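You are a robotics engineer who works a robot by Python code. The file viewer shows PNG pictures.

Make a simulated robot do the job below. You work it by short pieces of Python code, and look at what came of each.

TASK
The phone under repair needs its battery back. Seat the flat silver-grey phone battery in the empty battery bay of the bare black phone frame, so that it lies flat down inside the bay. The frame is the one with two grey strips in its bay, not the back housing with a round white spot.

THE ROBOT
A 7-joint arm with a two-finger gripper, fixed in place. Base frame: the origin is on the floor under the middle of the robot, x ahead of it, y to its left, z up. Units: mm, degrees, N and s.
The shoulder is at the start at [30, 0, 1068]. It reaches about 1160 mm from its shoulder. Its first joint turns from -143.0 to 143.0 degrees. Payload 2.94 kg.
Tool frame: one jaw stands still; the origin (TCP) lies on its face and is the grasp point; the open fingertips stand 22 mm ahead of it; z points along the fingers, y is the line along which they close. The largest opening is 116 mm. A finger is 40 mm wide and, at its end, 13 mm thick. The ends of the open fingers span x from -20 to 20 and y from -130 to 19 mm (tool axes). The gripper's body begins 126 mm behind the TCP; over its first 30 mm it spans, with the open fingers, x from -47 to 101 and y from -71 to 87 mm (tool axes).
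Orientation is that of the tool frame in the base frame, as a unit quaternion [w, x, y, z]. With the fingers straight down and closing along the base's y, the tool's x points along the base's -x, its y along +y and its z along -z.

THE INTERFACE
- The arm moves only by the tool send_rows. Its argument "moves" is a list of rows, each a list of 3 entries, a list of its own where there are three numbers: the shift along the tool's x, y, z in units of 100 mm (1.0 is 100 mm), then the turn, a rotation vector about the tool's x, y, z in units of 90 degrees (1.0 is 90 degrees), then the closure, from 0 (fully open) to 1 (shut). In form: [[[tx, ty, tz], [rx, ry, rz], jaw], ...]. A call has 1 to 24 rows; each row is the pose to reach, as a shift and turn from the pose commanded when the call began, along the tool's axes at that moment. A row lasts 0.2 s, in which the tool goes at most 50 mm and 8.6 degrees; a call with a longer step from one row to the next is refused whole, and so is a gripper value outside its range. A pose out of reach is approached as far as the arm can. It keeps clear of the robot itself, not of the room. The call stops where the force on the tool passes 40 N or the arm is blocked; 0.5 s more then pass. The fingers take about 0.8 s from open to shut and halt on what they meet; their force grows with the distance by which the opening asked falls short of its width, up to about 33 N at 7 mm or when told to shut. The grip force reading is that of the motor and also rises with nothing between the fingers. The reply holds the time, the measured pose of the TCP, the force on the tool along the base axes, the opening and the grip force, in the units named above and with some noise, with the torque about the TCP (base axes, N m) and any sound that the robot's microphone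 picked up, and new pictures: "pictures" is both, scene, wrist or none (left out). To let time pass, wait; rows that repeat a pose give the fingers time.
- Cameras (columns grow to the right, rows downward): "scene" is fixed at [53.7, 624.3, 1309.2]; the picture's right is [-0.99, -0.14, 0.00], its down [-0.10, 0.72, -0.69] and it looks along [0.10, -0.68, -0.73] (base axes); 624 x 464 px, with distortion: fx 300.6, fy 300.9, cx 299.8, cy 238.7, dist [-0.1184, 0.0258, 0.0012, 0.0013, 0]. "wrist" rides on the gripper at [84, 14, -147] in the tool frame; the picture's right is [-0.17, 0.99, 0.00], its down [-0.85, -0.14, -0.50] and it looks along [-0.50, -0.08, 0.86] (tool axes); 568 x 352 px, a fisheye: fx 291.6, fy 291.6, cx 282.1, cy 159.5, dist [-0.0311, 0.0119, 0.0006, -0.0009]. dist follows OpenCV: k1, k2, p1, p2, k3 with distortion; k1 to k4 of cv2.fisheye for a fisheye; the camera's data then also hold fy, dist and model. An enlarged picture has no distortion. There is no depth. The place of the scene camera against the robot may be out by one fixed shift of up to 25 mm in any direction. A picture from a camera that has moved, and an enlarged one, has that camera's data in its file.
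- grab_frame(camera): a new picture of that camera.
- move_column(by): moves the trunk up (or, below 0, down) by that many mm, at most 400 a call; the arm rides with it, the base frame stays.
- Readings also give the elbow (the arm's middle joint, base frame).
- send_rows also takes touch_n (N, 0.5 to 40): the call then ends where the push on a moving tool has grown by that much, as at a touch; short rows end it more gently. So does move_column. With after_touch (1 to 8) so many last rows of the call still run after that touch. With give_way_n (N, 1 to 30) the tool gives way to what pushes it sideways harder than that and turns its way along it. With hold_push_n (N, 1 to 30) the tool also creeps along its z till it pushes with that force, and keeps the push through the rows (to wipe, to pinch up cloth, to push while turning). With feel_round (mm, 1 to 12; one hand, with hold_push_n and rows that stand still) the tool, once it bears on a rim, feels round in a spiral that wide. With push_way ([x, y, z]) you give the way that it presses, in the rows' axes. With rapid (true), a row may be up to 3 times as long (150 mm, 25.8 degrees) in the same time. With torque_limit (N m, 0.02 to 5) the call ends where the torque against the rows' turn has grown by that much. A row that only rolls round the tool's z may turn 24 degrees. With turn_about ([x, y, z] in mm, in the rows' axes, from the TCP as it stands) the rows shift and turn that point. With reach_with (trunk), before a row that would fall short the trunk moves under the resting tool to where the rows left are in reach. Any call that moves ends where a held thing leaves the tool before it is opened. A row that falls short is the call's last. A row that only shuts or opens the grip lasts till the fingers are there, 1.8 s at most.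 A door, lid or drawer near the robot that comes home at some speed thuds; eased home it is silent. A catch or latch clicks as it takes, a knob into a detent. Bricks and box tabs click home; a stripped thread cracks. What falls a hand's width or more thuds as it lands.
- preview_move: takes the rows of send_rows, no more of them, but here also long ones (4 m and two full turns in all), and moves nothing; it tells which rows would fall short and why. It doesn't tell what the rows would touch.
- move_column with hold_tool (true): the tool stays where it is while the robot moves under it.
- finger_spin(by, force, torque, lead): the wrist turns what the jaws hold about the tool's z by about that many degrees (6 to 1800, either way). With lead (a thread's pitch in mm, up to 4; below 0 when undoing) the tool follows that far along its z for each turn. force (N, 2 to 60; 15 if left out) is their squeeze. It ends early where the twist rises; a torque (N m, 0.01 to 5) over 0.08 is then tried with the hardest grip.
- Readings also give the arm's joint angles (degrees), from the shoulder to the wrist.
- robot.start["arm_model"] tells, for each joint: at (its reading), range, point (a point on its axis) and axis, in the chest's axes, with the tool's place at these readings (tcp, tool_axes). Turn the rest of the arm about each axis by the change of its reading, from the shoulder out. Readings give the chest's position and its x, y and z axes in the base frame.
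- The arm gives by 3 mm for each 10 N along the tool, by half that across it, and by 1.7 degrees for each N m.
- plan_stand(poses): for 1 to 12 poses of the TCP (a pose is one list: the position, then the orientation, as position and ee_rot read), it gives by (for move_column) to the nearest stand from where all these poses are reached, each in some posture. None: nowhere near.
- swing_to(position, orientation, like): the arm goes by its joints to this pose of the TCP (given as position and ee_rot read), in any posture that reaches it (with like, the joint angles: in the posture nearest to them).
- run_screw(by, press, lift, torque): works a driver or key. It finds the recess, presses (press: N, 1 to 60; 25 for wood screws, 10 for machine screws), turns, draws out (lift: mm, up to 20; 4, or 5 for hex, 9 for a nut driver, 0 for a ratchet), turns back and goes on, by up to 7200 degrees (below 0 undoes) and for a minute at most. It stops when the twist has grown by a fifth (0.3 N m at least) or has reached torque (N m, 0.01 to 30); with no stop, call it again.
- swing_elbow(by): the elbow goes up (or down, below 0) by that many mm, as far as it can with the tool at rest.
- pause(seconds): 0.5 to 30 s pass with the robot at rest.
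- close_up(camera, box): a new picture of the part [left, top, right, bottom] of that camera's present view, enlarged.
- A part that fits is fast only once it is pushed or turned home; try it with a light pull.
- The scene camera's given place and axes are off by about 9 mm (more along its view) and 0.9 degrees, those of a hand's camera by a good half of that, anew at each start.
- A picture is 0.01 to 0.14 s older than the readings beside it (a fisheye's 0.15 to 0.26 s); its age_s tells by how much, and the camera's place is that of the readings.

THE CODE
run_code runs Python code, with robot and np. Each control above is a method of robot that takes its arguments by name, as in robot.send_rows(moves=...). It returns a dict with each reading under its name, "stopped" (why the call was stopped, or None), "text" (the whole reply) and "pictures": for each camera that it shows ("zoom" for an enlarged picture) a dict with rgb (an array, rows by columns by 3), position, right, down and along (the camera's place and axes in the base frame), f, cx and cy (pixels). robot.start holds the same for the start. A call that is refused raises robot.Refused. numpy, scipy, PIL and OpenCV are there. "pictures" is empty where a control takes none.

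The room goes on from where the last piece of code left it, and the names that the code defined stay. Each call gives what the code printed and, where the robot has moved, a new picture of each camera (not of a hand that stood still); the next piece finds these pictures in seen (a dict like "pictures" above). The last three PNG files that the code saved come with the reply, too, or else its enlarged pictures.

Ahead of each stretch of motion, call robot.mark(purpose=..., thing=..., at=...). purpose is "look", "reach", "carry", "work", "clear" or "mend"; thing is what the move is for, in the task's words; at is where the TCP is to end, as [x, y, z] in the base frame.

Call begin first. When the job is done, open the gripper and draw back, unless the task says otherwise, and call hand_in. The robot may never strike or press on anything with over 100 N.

Request:
begin()

```text
The code runs in /workdir/runs/start0.
t: 0.0
position: [347.9, 389.4, 1066.7]
ee_rot: [0.0, 0.0, 1.0, 0.0]
ft_force: [0.2, 0.3, 0.2]
wrist_torque: [0.03, 0.02, 0.0]
opening: 115.9
gripper_force: 0.1
joint angles: [-50.6, 9.8, -0.1, 22.7, 0.3, 19.9, 50.6]
elbow: [234.4, 251.4, 1513.6]
trunk travel left (down, up): [-246.0, 244.0]
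chest position: [2.6, 1.2, 1151.6]
chest axes: [[1.0, 0.0, -0.0012], [0.0, 1.0, -0.0015], [0.0012, 0.0015, 1.0]]
at 0 s; pictures: scene, wrist
```

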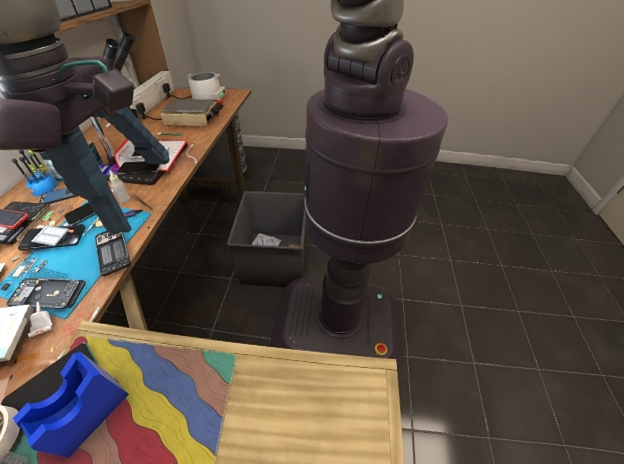

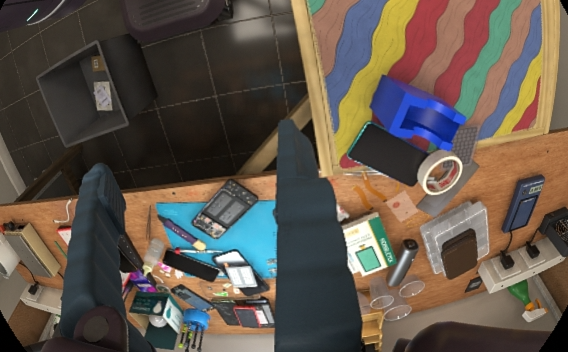

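```python
from PIL import Image
import cv2
print(robot.start.keys())
print(robot.start['arm_model'])
for k,v in robot.start['pictures'].items():
    print(k,{a:b for a,b in v.items() if a!='rgb'})
z1=robot.close_up(camera='scene',box=[0,180,160,330])
z2=robot.close_up(camera='wrist',box=[140,160,300,330])
for z in (z1,z2):
    print({a:b for a,b in z['pictures']['zoom'].items() if a!='rgb'}, z['pictures']['zoom']['rgb'].shape)
```

```text
dict_keys(['stopped', 'text', 't', 'position', 'ee_rot', 'ft_force', 'wrist_torque', 'opening', 'gripper_force', 'joint angles', 'elbow', 'trunk travel left (down, up)', 'chest position', 'chest axes', 'pictures', 'arm_model'])
{'at': [-50.63, 9.8, -0.14, 22.69, 0.29, 19.95, 50.63], 'range': [[-141.0, 141.0], [-24.0, 37.0], [-36.0, 36.0], [-17.0, 37.0], [-164.0, 164.0], [-39.0, 39.0], [-172.0, 172.0]], 'point': [[28.7, -1.6, -84.0], [50.4, 24.8, 132.5], [92.5, 76.4, 251.4], [231.6, 247.4, 362.2], [269.0, 293.1, 328.1], [345.1, 385.8, 181.4], [345.2, 386.0, 121.4]], 'axis': [[0.0012, 0.0015, -1.0], [-2.3193, 1.9029, 0.0001], [1.1064, 1.3486, -0.9783], [-3.0983, 2.5299, -0.0166], [0.5492, 0.6693, -0.5005], [-2.319, 1.9033, 0.0005], [0.0013, 0.0018, -1.0]], 'slides': [False, False, False, False, False, False, False], 'tcp': [345.5, 386.3, -81.6], 'tool_axes': [[-1.0, 0.0002, -0.0013], [0.0001, 1.0, 0.0018], [0.0013, 0.0018, -1.0]]}
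scene {'position': array([  53.7,  624.3, 1309.2]), 'right': array([-0.9899, -0.1418,  0.    ]), 'down': array([-0.103 ,  0.7193, -0.687 ]), 'along': array([ 0.0974, -0.6801, -0.7266]), 'f': 300.6, 'cx': 299.8, 'cy': 238.7, 'fy': 300.9, 'dist': array([-0.1184,  0.0258,  0.0012,  0.0013,  0.    ]), 'model': 'radial', 'age_s': 0.061}
wrist {'position': array([ 264.7,  404.6, 1215.5]), 'right': array([ 0.1669,  0.986 , -0.0013]), 'down': array([ 0.853 , -0.1438,  0.5016]), 'along': array([ 0.4943, -0.0849, -0.8651]), 'f': 291.6, 'cx': 282.1, 'cy': 159.5, 'fy': 291.6, 'dist': array([-0.0311,  0.0119,  0.0006, -0.0009]), 'model': 'fisheye', 'age_s': 0.244}
{'position': array([  53.7,  624.3, 1309.2]), 'right': array([-0.9899, -0.1418,  0.    ]), 'down': array([-0.103 ,  0.7193, -0.687 ]), 'along': array([ 0.0974, -0.6801, -0.7266]), 'f': 812.6, 'cx': 966.1, 'cy': 180.6, 'age_s': 0.061} (458, 624, 3)
{'position': array([ 264.7,  404.6, 1215.5]), 'right': array([ 0.1669,  0.986 , -0.0013]), 'down': array([ 0.853 , -0.1438,  0.5016]), 'along': array([ 0.4943, -0.0849, -0.8651]), 'f': 760.9, 'cx': 494.2, 'cy': -1.6, 'age_s': 0.244} (568, 568, 3)
at 0 s; pictures: 002_zoom.png, 003_zoom.png
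```

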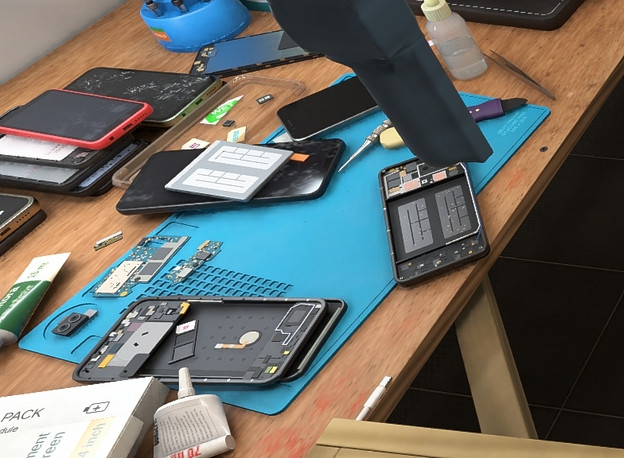

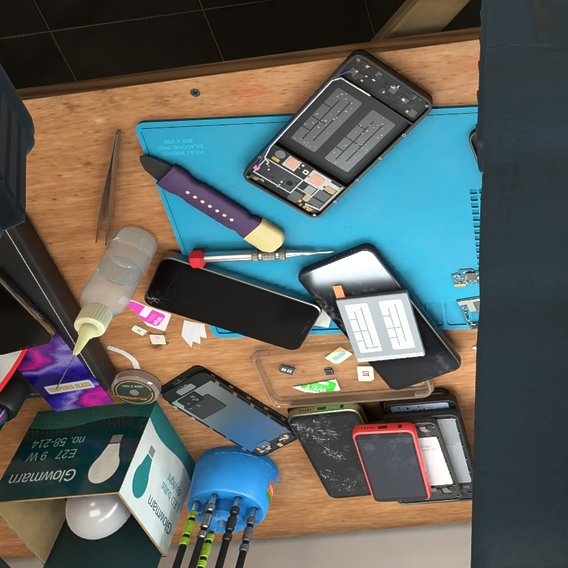

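```python
Z={}
def cu(name,cam,box):
    z=robot.close_up(camera=cam,box=box)['pictures']['zoom']; Z[name]=z
    return z
def save(name,z=None,s=2):
    z=z or Z[name]
    im=Image.fromarray(z['rgb']); im=im.resize((int(im.width*s),int(im.height*s)),Image.BICUBIC); im.save(name+'.png')
cu('s_bat','scene',[15,210,90,265]); cu('s_fr','scene',[80,222,155,280])
cu('w_bat','wrist',[205,240,275,305]); cu('w_fr','wrist',[188,172,265,245])
save('s_bat');save('s_fr');save('w_bat')
```

```text
at 0 s; pictures: s_bat.png, s_fr.png, w_bat.png
```

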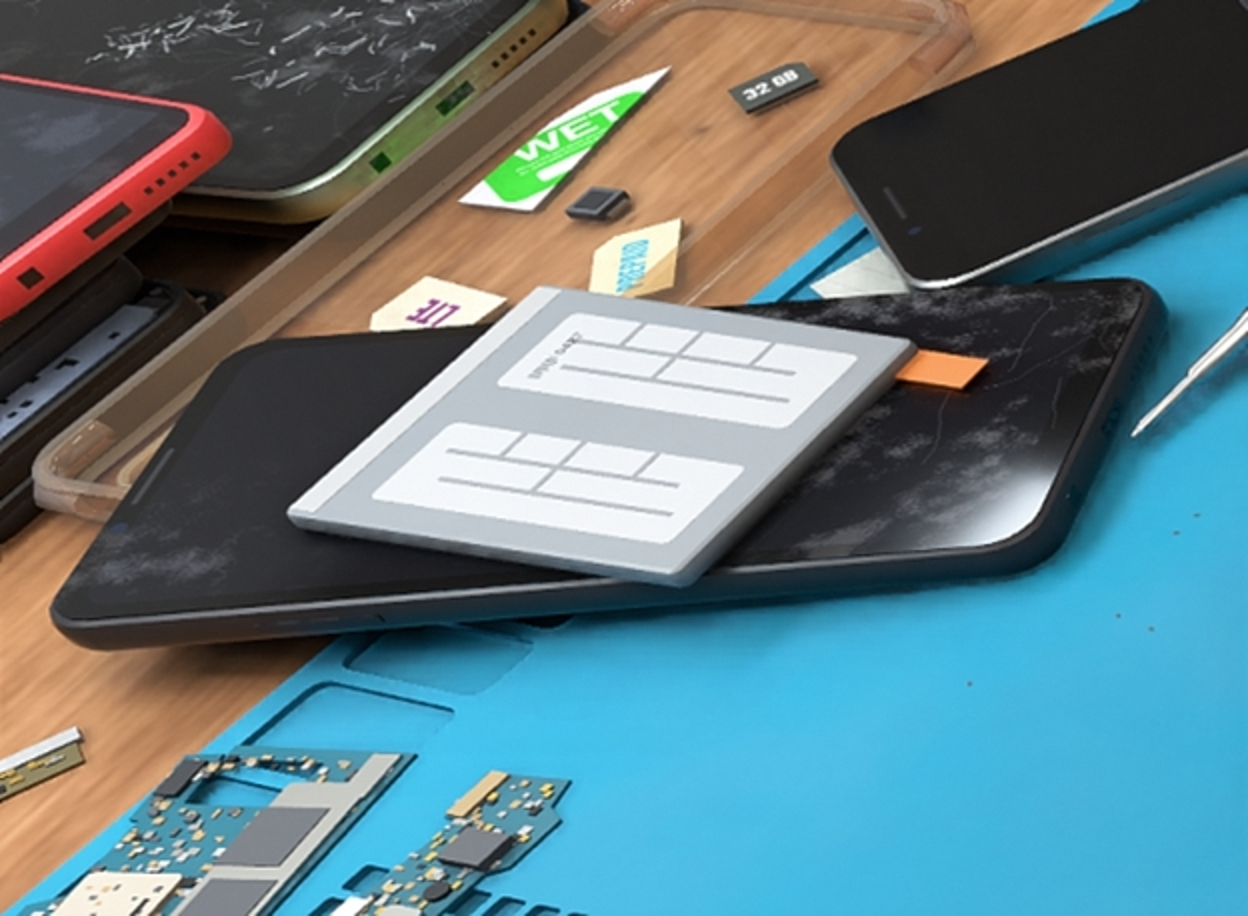

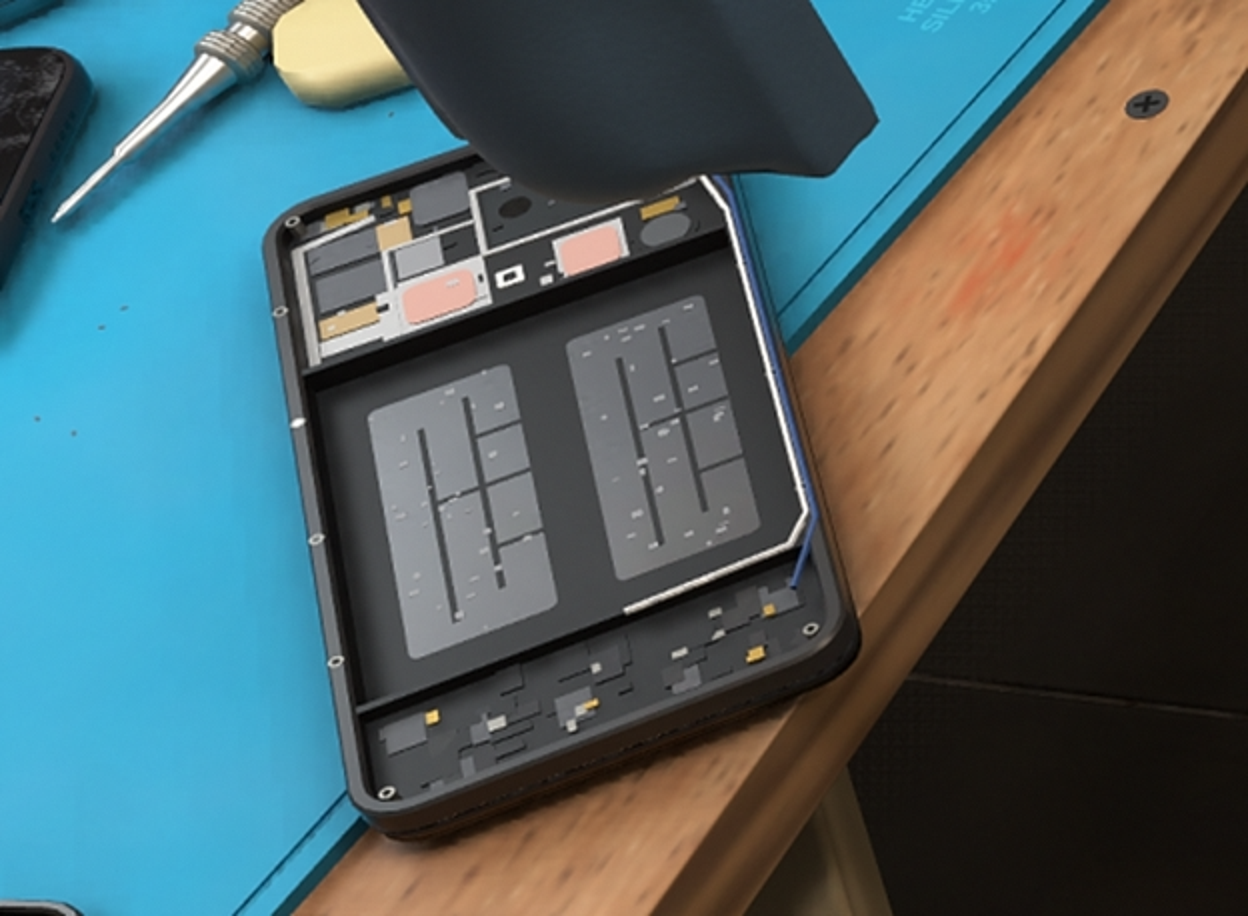

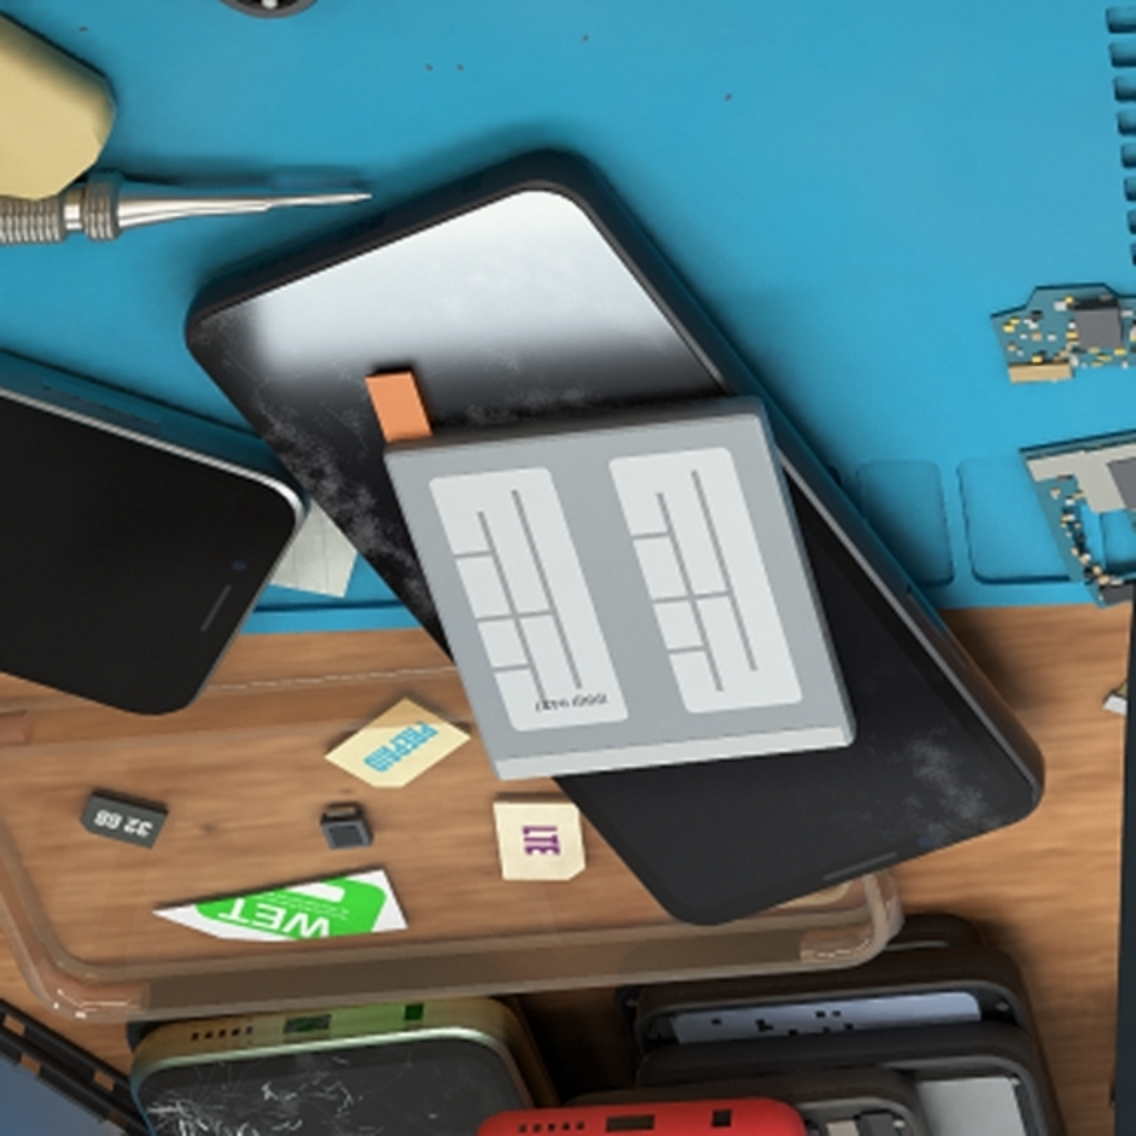

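```python
save('w_fr')
for k,z in Z.items(): print(k,z['rgb'].shape,z['f'],z['cx'],z['cy'])
```

```text
s_bat (458, 624, 3) 1971.3 2088.2 240.9
s_fr (458, 624, 3) 2168.6 1700.6 135.8
w_bat (568, 568, 3) 2013.2 610.8 -571.9
w_fr (568, 568, 3) 1968.7 683.2 -69.1
at 0 s; pictures: w_fr.png
```

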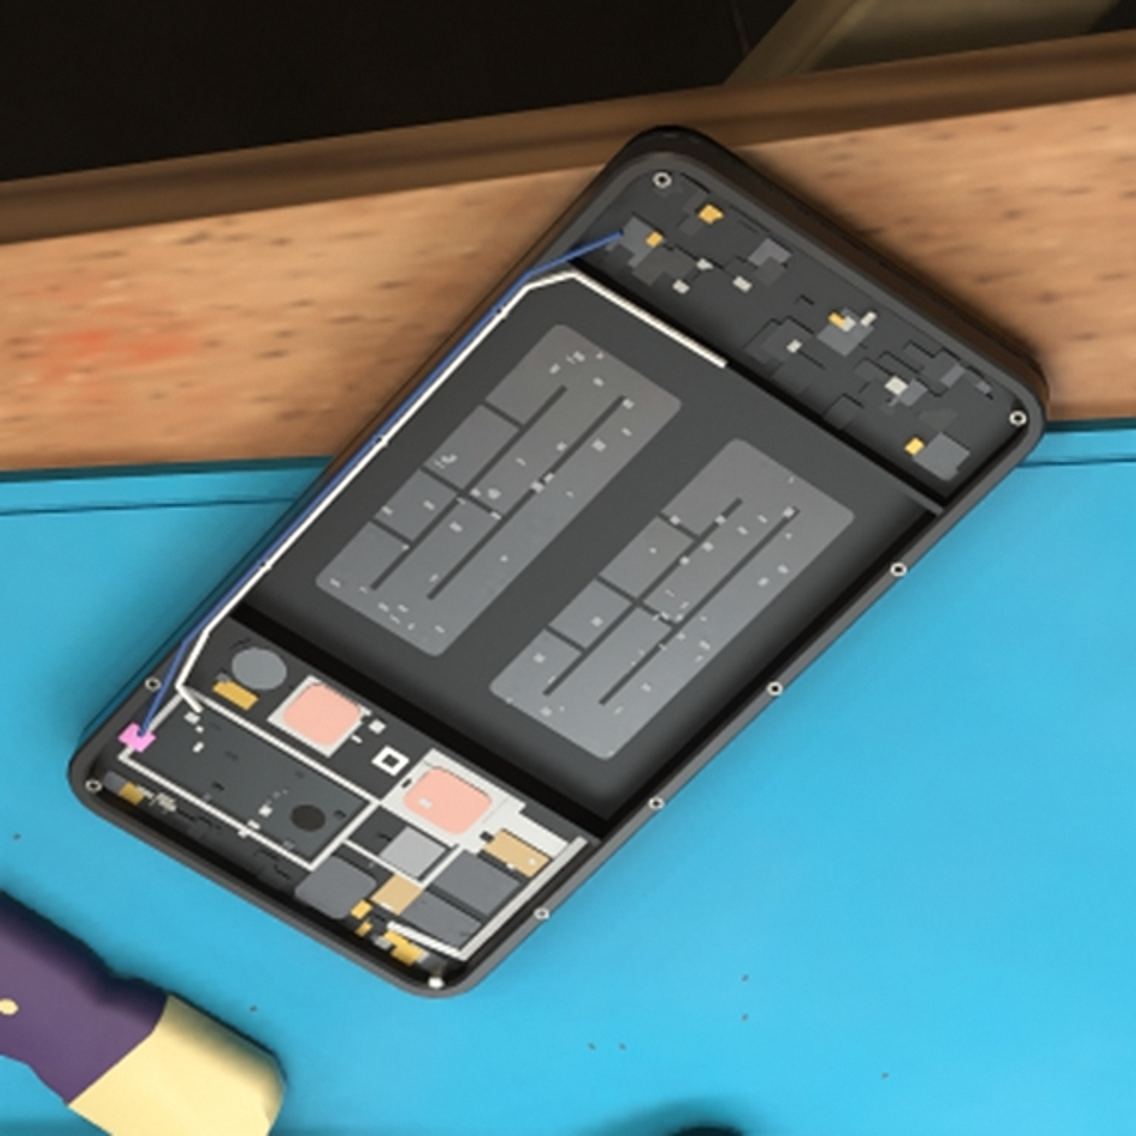

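```python
def ray(z,uv,s=2):
    u=(uv[0]+0.5)/s-0.5; v=(uv[1]+0.5)/s-0.5
    d=z['along']+z['right']*(u-z['cx'])/z['f']+z['down']*(v-z['cy'])/z['f']
    return np.array(z['position'],float), d/np.linalg.norm(d)
def tri(rays):
    A=np.zeros((3,3));b=np.zeros(3)
    for p,d in rays:
        M=np.eye(3)-np.outer(d,d);A+=M;b+=M@p
    X=np.linalg.solve(A,b)
    return X,[np.linalg.norm(np.cross(X-p,d)) for p,d in rays]
np.set_printoptions(precision=2,suppress=True,linewidth=150)
fr={'A':((811,629),(661,180)),'B':((387,793),(1018,418)),'C':((335,662),(898,569)),'D':((317,540),(775,689)),'E':((297,423),(656,803)),'F':((280,312),(542,913)),'G':((292,221),(436,982)),
'm1':((125,308),(592,1046)),'m2':((102,327),(622,1046)),'m3':((38,418),(745,1016)),'m4':((74,433),(745,977)),
'wire':((626,611),(725,364)),'l1':((421,429),(604,703)),'l2':((465,398),(546,692)),'l3':((619,359),(430,598)),'l4':((662,326),(374,588)),'l5':((705,511),(565,387)),'l6':((502,587),(740,500)),'sq':((510,276),(390,761))}
P={}
for k,(a,b) in fr.items():
    X,e=tri([ray(Z['s_fr'],a),ray(Z['w_fr'],b)]);P[k]=X;print(k,X,np.array(e))
bt={'b1':((541,287),(499,779)),'b2':((916,343),(386,452)),'b3':((684,574),(762,412)),'b4':((288,512),(853,742)),'t1':((989,359),(366,377)),'t2':((964,388),(412,372))}
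for k,(a,b) in bt.items():
    X,e=tri([ray(Z['s_bat'],a),ray(Z['w_bat'],b)]);P[k]=X;print(k,X,np.array(e))
for a,b in [('b1','b2'),('b2','b3'),('b3','b4'),('b4','b1'),('A','B'),('B','G')]: print(a,b,np.linalg.norm(P[a]-P[b]))
```

```text
A [551.53 246.12 752.05] [12.68 12.68]
B [593.15 290.57 761.27] [12.93 12.93]
C [616.73 267.85 762.22] [12.84 12.84]
D [635.27 244.92 762.99] [13.04 13.04]
E [653.6  222.18 764.04] [12.9 12.9]
F [671.33 199.79 765.44] [12.96 12.96]
G [682.05 179.98 766.3 ] [12.9 12.9]
m1 [703.2  199.06 762.03] [13.12 13.12]
m2 [703.67 203.99 762.42] [13.04 13.04]
m3 [699.57 225.33 763.31] [13. 13.]
m4 [693.04 226.59 761.64] [13. 13.]
wire [580.32 249.31 757.01] [12.9 12.9]
l1 [638.16 216.61 757.91] [13.09 13.09]
l2 [637.34 207.18 755.14] [12.84 12.84]
l3 [620.64 192.14 750.29] [12.95 12.95]
l4 [617.19 184.29 750.62] [12.96 12.96]
l5 [586.48 222.21 749.16] [12.8 12.8]
l6 [606.81 244.83 754.13] [12.93 12.93]
sq [646.41 179.83 755.64] [12.94 12.94]
b1 [819.21 189.53 802.2 ] [12.66 12.66]
b2 [755.66 184.22 789.02] [13.07 13.07]
b3 [751.91 245.75 792.14] [13.36 13.36]
b4 [820.84 247.31 801.16] [12.61 12.61]
t1 [744.43 182.86 784.24] [12.86 12.86]
t2 [744.6  190.16 783.85] [13.07 13.07]
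b1 b2 65.11829130929249
b2 b3 61.7228701633674
b3 b4 69.53545686237342
b4 b1 57.81260598268179
A B 61.58943624264957
B G 141.99009112080967
at 0 s; pictures: none, as the robot has not moved
```

```python
cu('s_gr','scene',[0,40,220,250]); save('s_gr')
cu('w_f1','wrist',[240,100,380,240]); save('w_f1',s=1.5)
cu('w_f2','wrist',[40,140,180,280]); save('w_f2',s=1.5)
```

```text
at 0 s; pictures: s_gr.png, w_f1.png, w_f2.png
```

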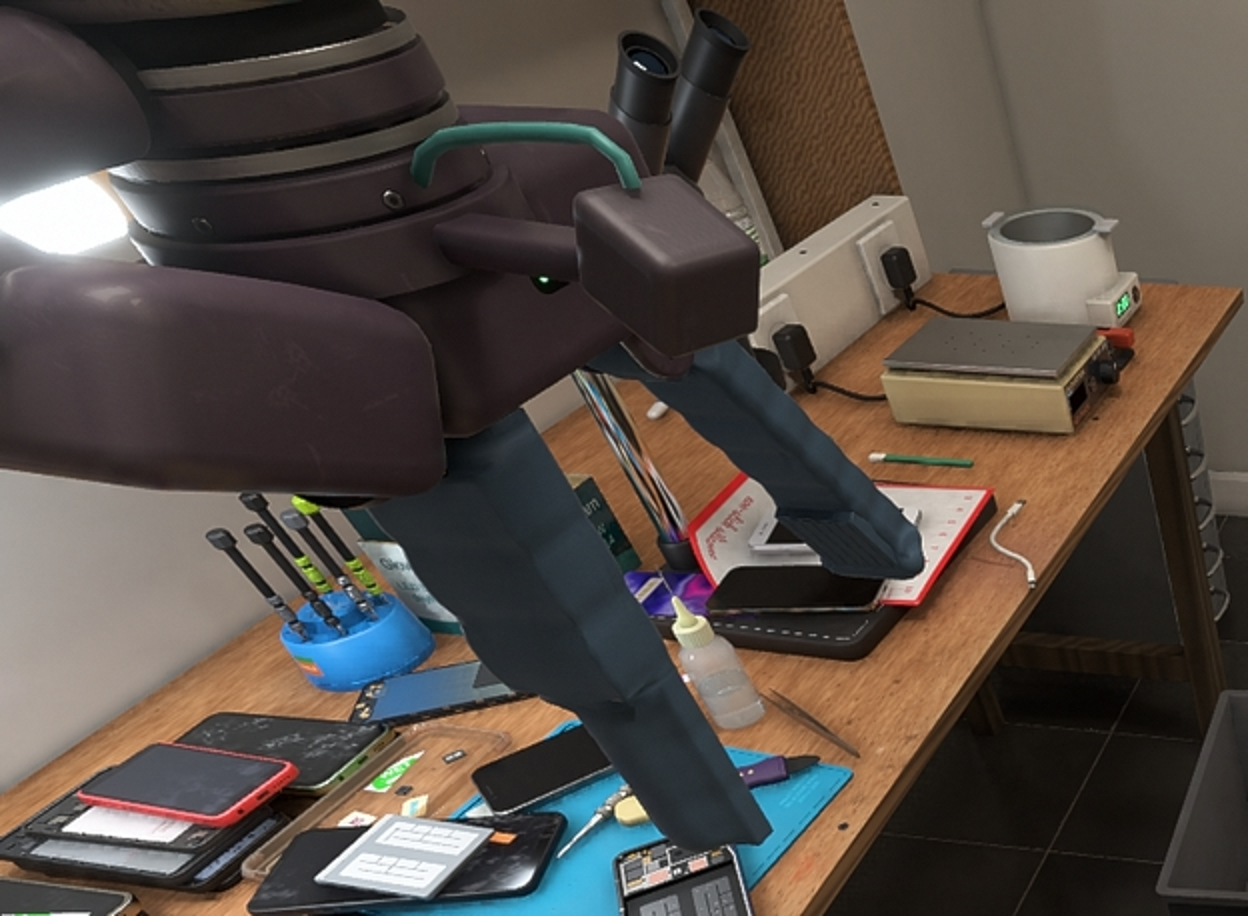

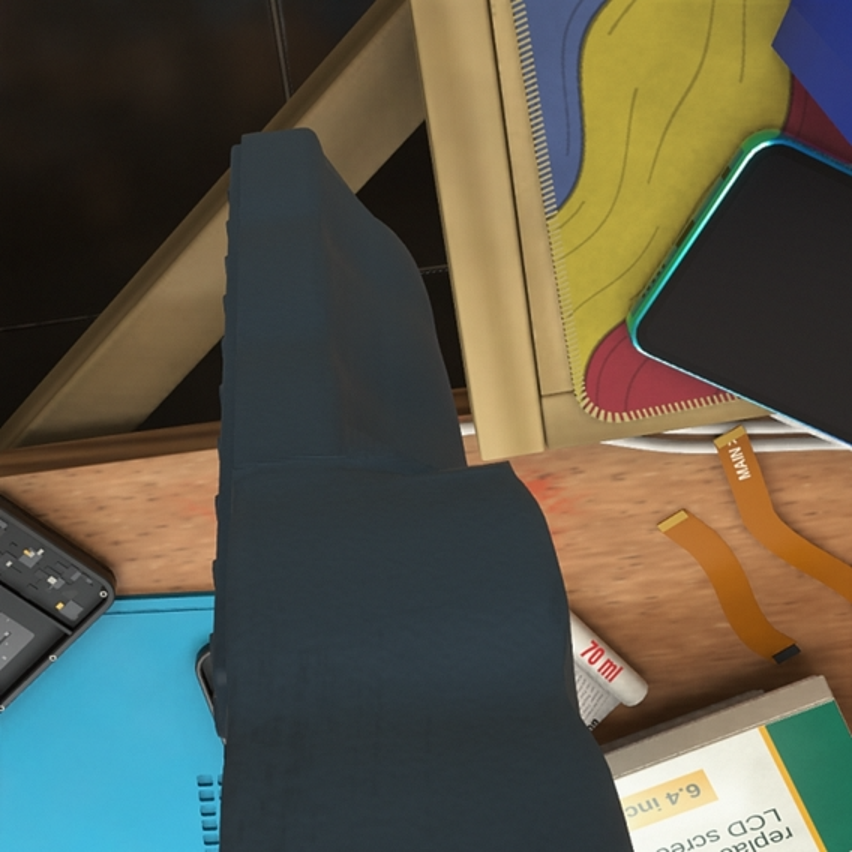

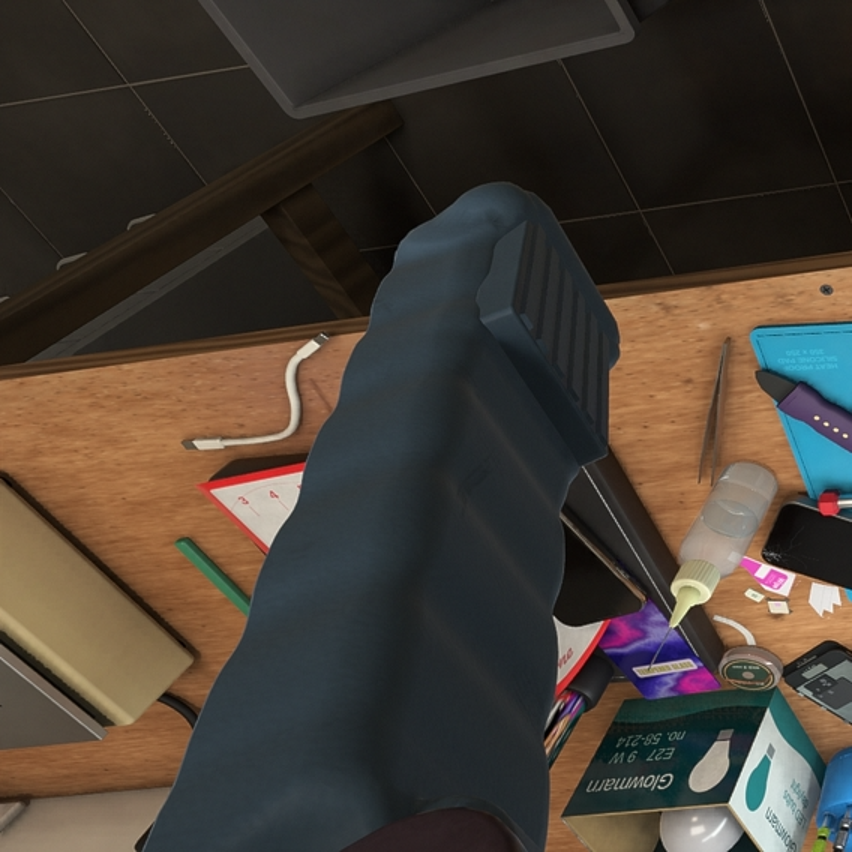

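```python
from scipy.spatial.transform import Rotation as Rot
from PIL import ImageDraw
def Rq(q): return Rot.from_quat([q[1],q[2],q[3],q[0]]).as_matrix()
def proj(z,X,s=2):
    d=np.array(X,float)-z['position']
    u=z['cx']+z['f']*(d@z['right'])/(d@z['along']); v=z['cy']+z['f']*(d@z['down'])/(d@z['along'])
    return np.array([(u+.5)*s-.5,(v+.5)*s-.5])
p0=np.array(robot.start['position']);R0=Rq(robot.start['ee_rot'])
def over(name,pts,s=2,lines=(),z=None):
    z=z or Z[name]; im=Image.fromarray(z['rgb']); im=im.resize((int(im.width*s),int(im.height*s)),Image.BICUBIC); d=ImageDraw.Draw(im)
    for k,X in pts.items():
        u,v=proj(z,X,s); d.ellipse([u-3,v-3,u+3,v+3],outline='red'); d.text((u+5,v-5),k,fill='yellow')
    for L in lines:
        d.line([tuple(proj(z,X,s)) for X in L],fill='lime')
    im.save(name+'_o.png')
pts={str(t):p0+R0@np.array(t) for t in [(0,0,0),(20,0,22),(-20,0,22),(20,13,22),(-20,13,22),(20,-116,22),(-20,-116,22),(0,-116,0),(20,-116,0),(-20,-116,0)]}
cu('s_f1','scene',[80,180,150,240]);cu('s_f2','scene',[120,125,180,175]);cu('w_f1b','wrist',[255,100,325,170])
over('s_f1',pts);over('s_f2',pts);over('w_f1b',pts)
```

```text
at 0 s; pictures: s_f1_o.png, s_f2_o.png, w_f1b_o.png
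```

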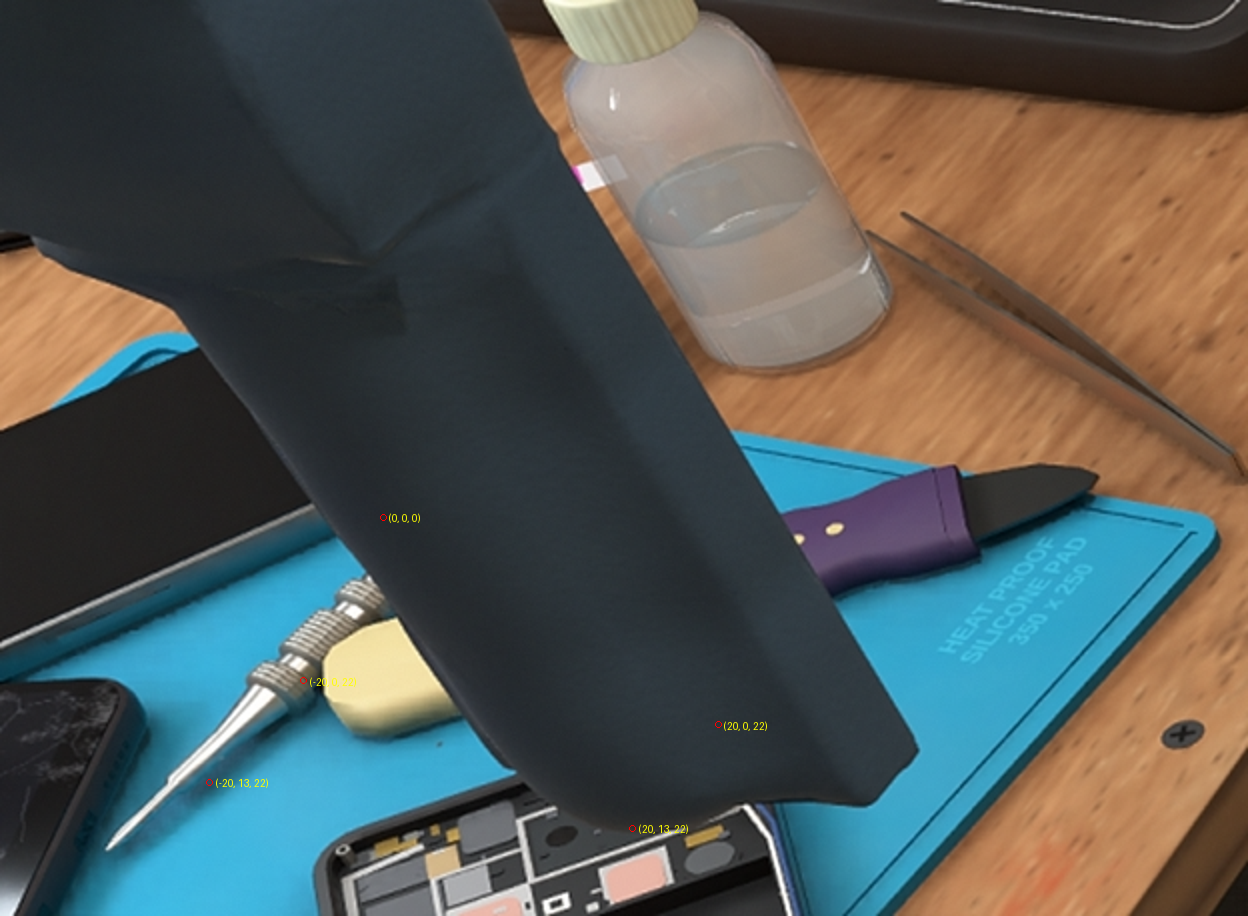

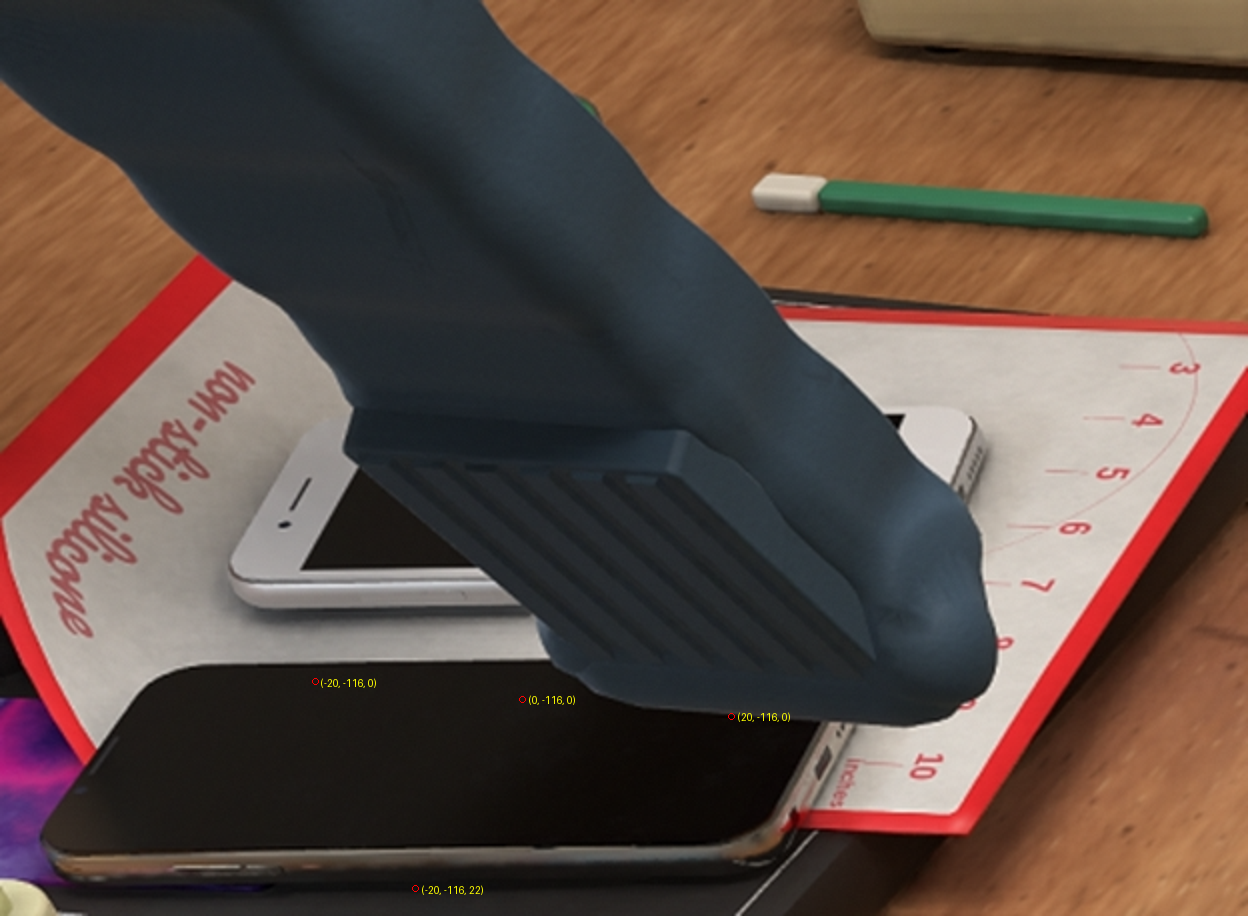

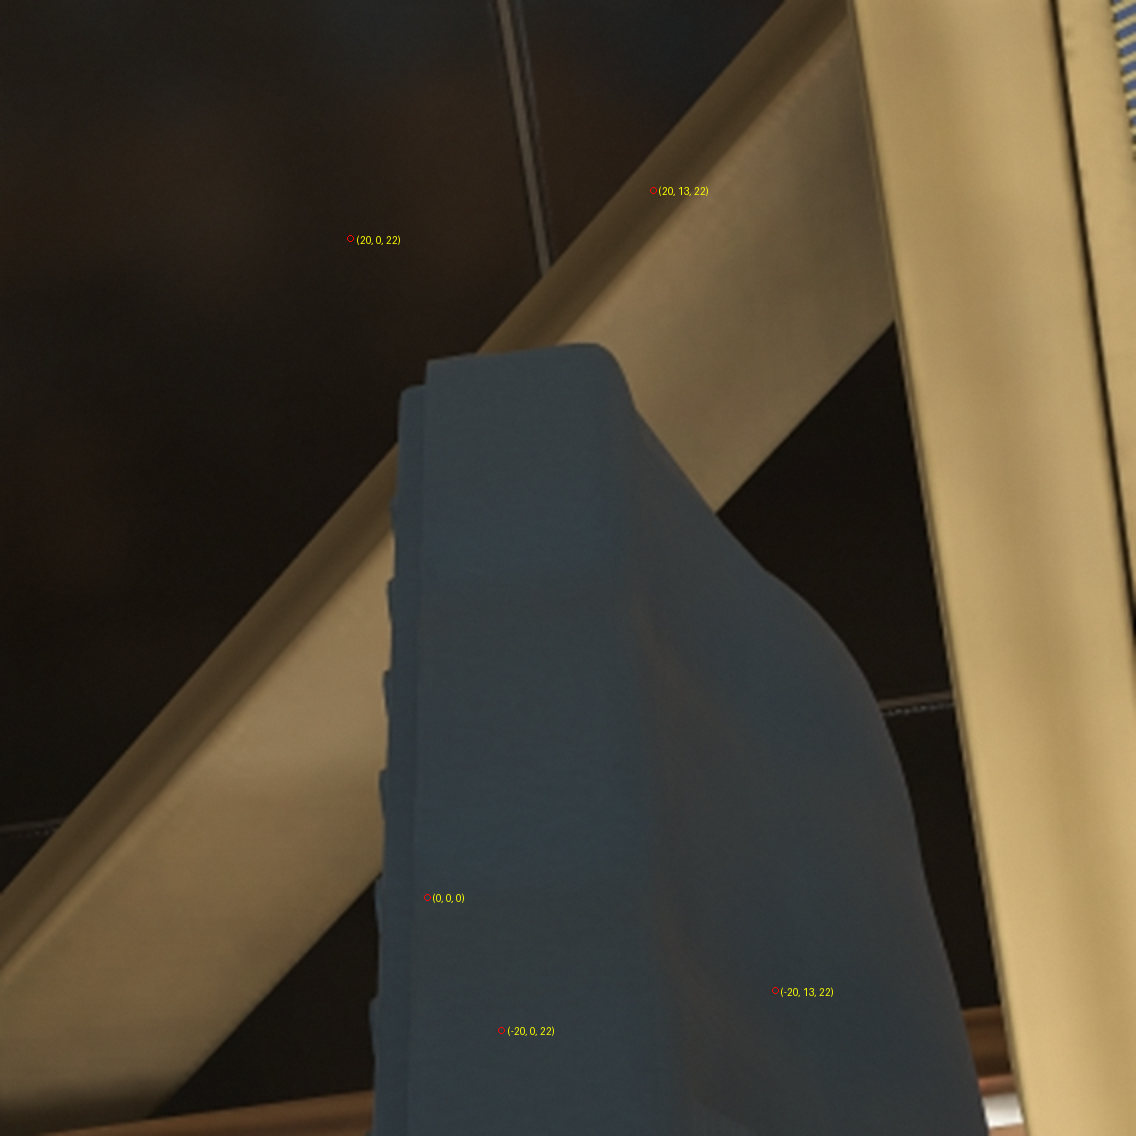

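```python
import time,pickle
def tiles(cam,x0,y0,x1,y1,w=90,h=None,ov=12):
    h=h or w; out=[]
    nx=max(1,int(np.ceil((x1-x0-ov)/(w-ov))));ny=max(1,int(np.ceil((y1-y0-ov)/(h-ov))))
    for x in np.linspace(x0,x1-w,nx):
        for y in np.linspace(y0,y1-h,ny):
            r=robot.close_up(camera=cam,box=[int(x),int(y),int(x+w),int(y+h)])
            out.append(r['pictures']['zoom'])
    return out
t=time.time()
V={}
V['w0']=tiles('wrist',20,0,548,352,w=100)
V['s0']=tiles('scene',0,60,420,464,w=110,h=85)
print(time.time()-t,len(V['w0']),len(V['s0']))
print(np.std([z['position'] for z in V['w0']],0),np.mean([z['position'] for z in V['w0']],0),np.std([z['along'] for z in V['w0']],0)*1000)
r=robot.grab_frame(camera='wrist');print(r['text']);print(r.keys())
```

```text
36.36268401145935 24 30
[0. 0. 0.] [ 264.7  404.6 1215.5] [0. 0. 0.]
taken
dict_keys(['stopped', 'text', 'taken', 'pictures'])
at 0 s; pictures: 065_zoom.png, 066_zoom.png, 067_zoom.png
```

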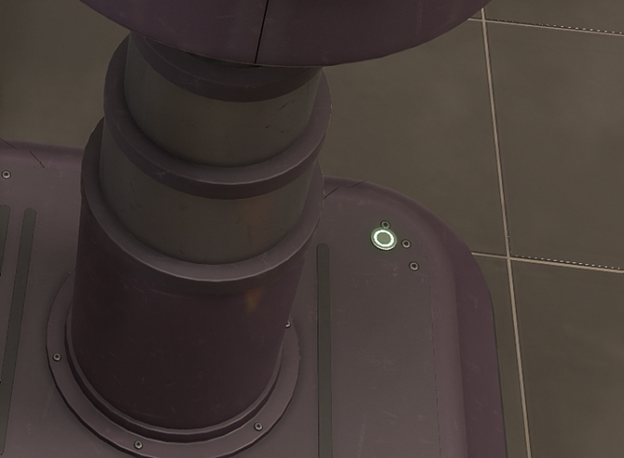

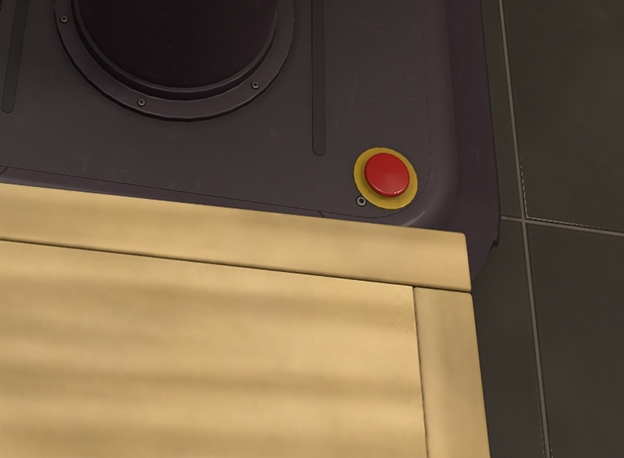

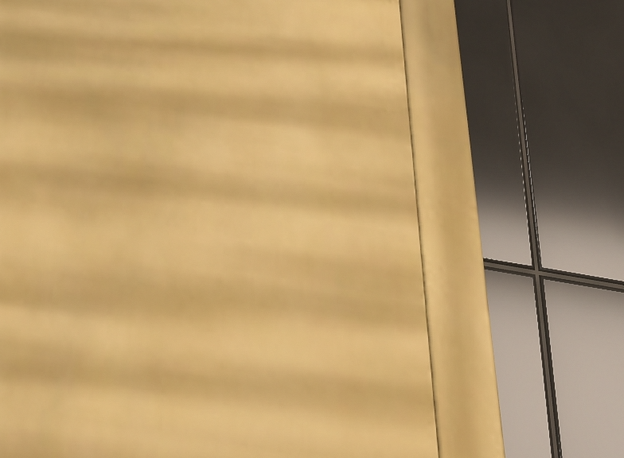

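```python
def camR(z):
    M=np.stack([z['right'],z['down'],z['along']],1); return M
def orth(M):
    U,_,Vt=np.linalg.svd(M);return U@Vt
def nom(view): 
    z=V[view][0]; return np.array(z['position'],float),orth(camR(z))
def sample(view,xn,yn,valid=None):
    out=np.zeros(xn.shape+(3,),np.uint8);best=np.zeros(xn.shape)
    for z in V[view]:
        H,W=z['rgb'].shape[:2]
        u=(z['cx']+z['f']*xn).astype(np.float32);v=(z['cy']+z['f']*yn).astype(np.float32)
        m=np.minimum(np.minimum(u,W-1-u),np.minimum(v,H-1-v))
        sc=np.where(m>1,z['f']*np.minimum(m,8)/8+m*0.01,0)
        if valid is not None: sc=sc*valid
        k=sc>best
        if k.any():
            im=cv2.remap(z['rgb'],u,v,cv2.INTER_CUBIC); out[k]=im[k];best[k]=sc[k]
    return out
def tonorm(pose,X):
    d=(np.asarray(X,float)-pose[0])@pose[1]; return d[...,:2]/d[...,2:3]
def rectp(view,pose,O,ex,ey,nu,nv):
    uu,vv=np.meshgrid(np.arange(nu),np.arange(nv))
    X=np.array(O)+uu[...,None]*np.array(ex)+vv[...,None]*np.array(ey)
    d=(X-pose[0])@pose[1]
    return sample(view,d[...,0]/d[...,2],d[...,1]/d[...,2],d[...,2]>0),X
def rect(view,pose,xr,yr,zz,res):
    # picture: right = +y, down = +x (seen from above)
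    return rectp(view,pose,[xr[0],yr[0],zz],[0,res,0],[res,0,0],int((yr[1]-yr[0])/res),int((xr[1]-xr[0])/res))
a,Xa=rect('w0',nom('w0'),(150,1000),(-300,750),750,0.6)
b,Xb=rect('s0',nom('s0'),(150,1000),(-300,750),750,0.6)
Image.fromarray(a).save('ra.png');Image.fromarray(b).save('rb.png')
```

```text
at 0 s; pictures: ra.png, rb.png
```

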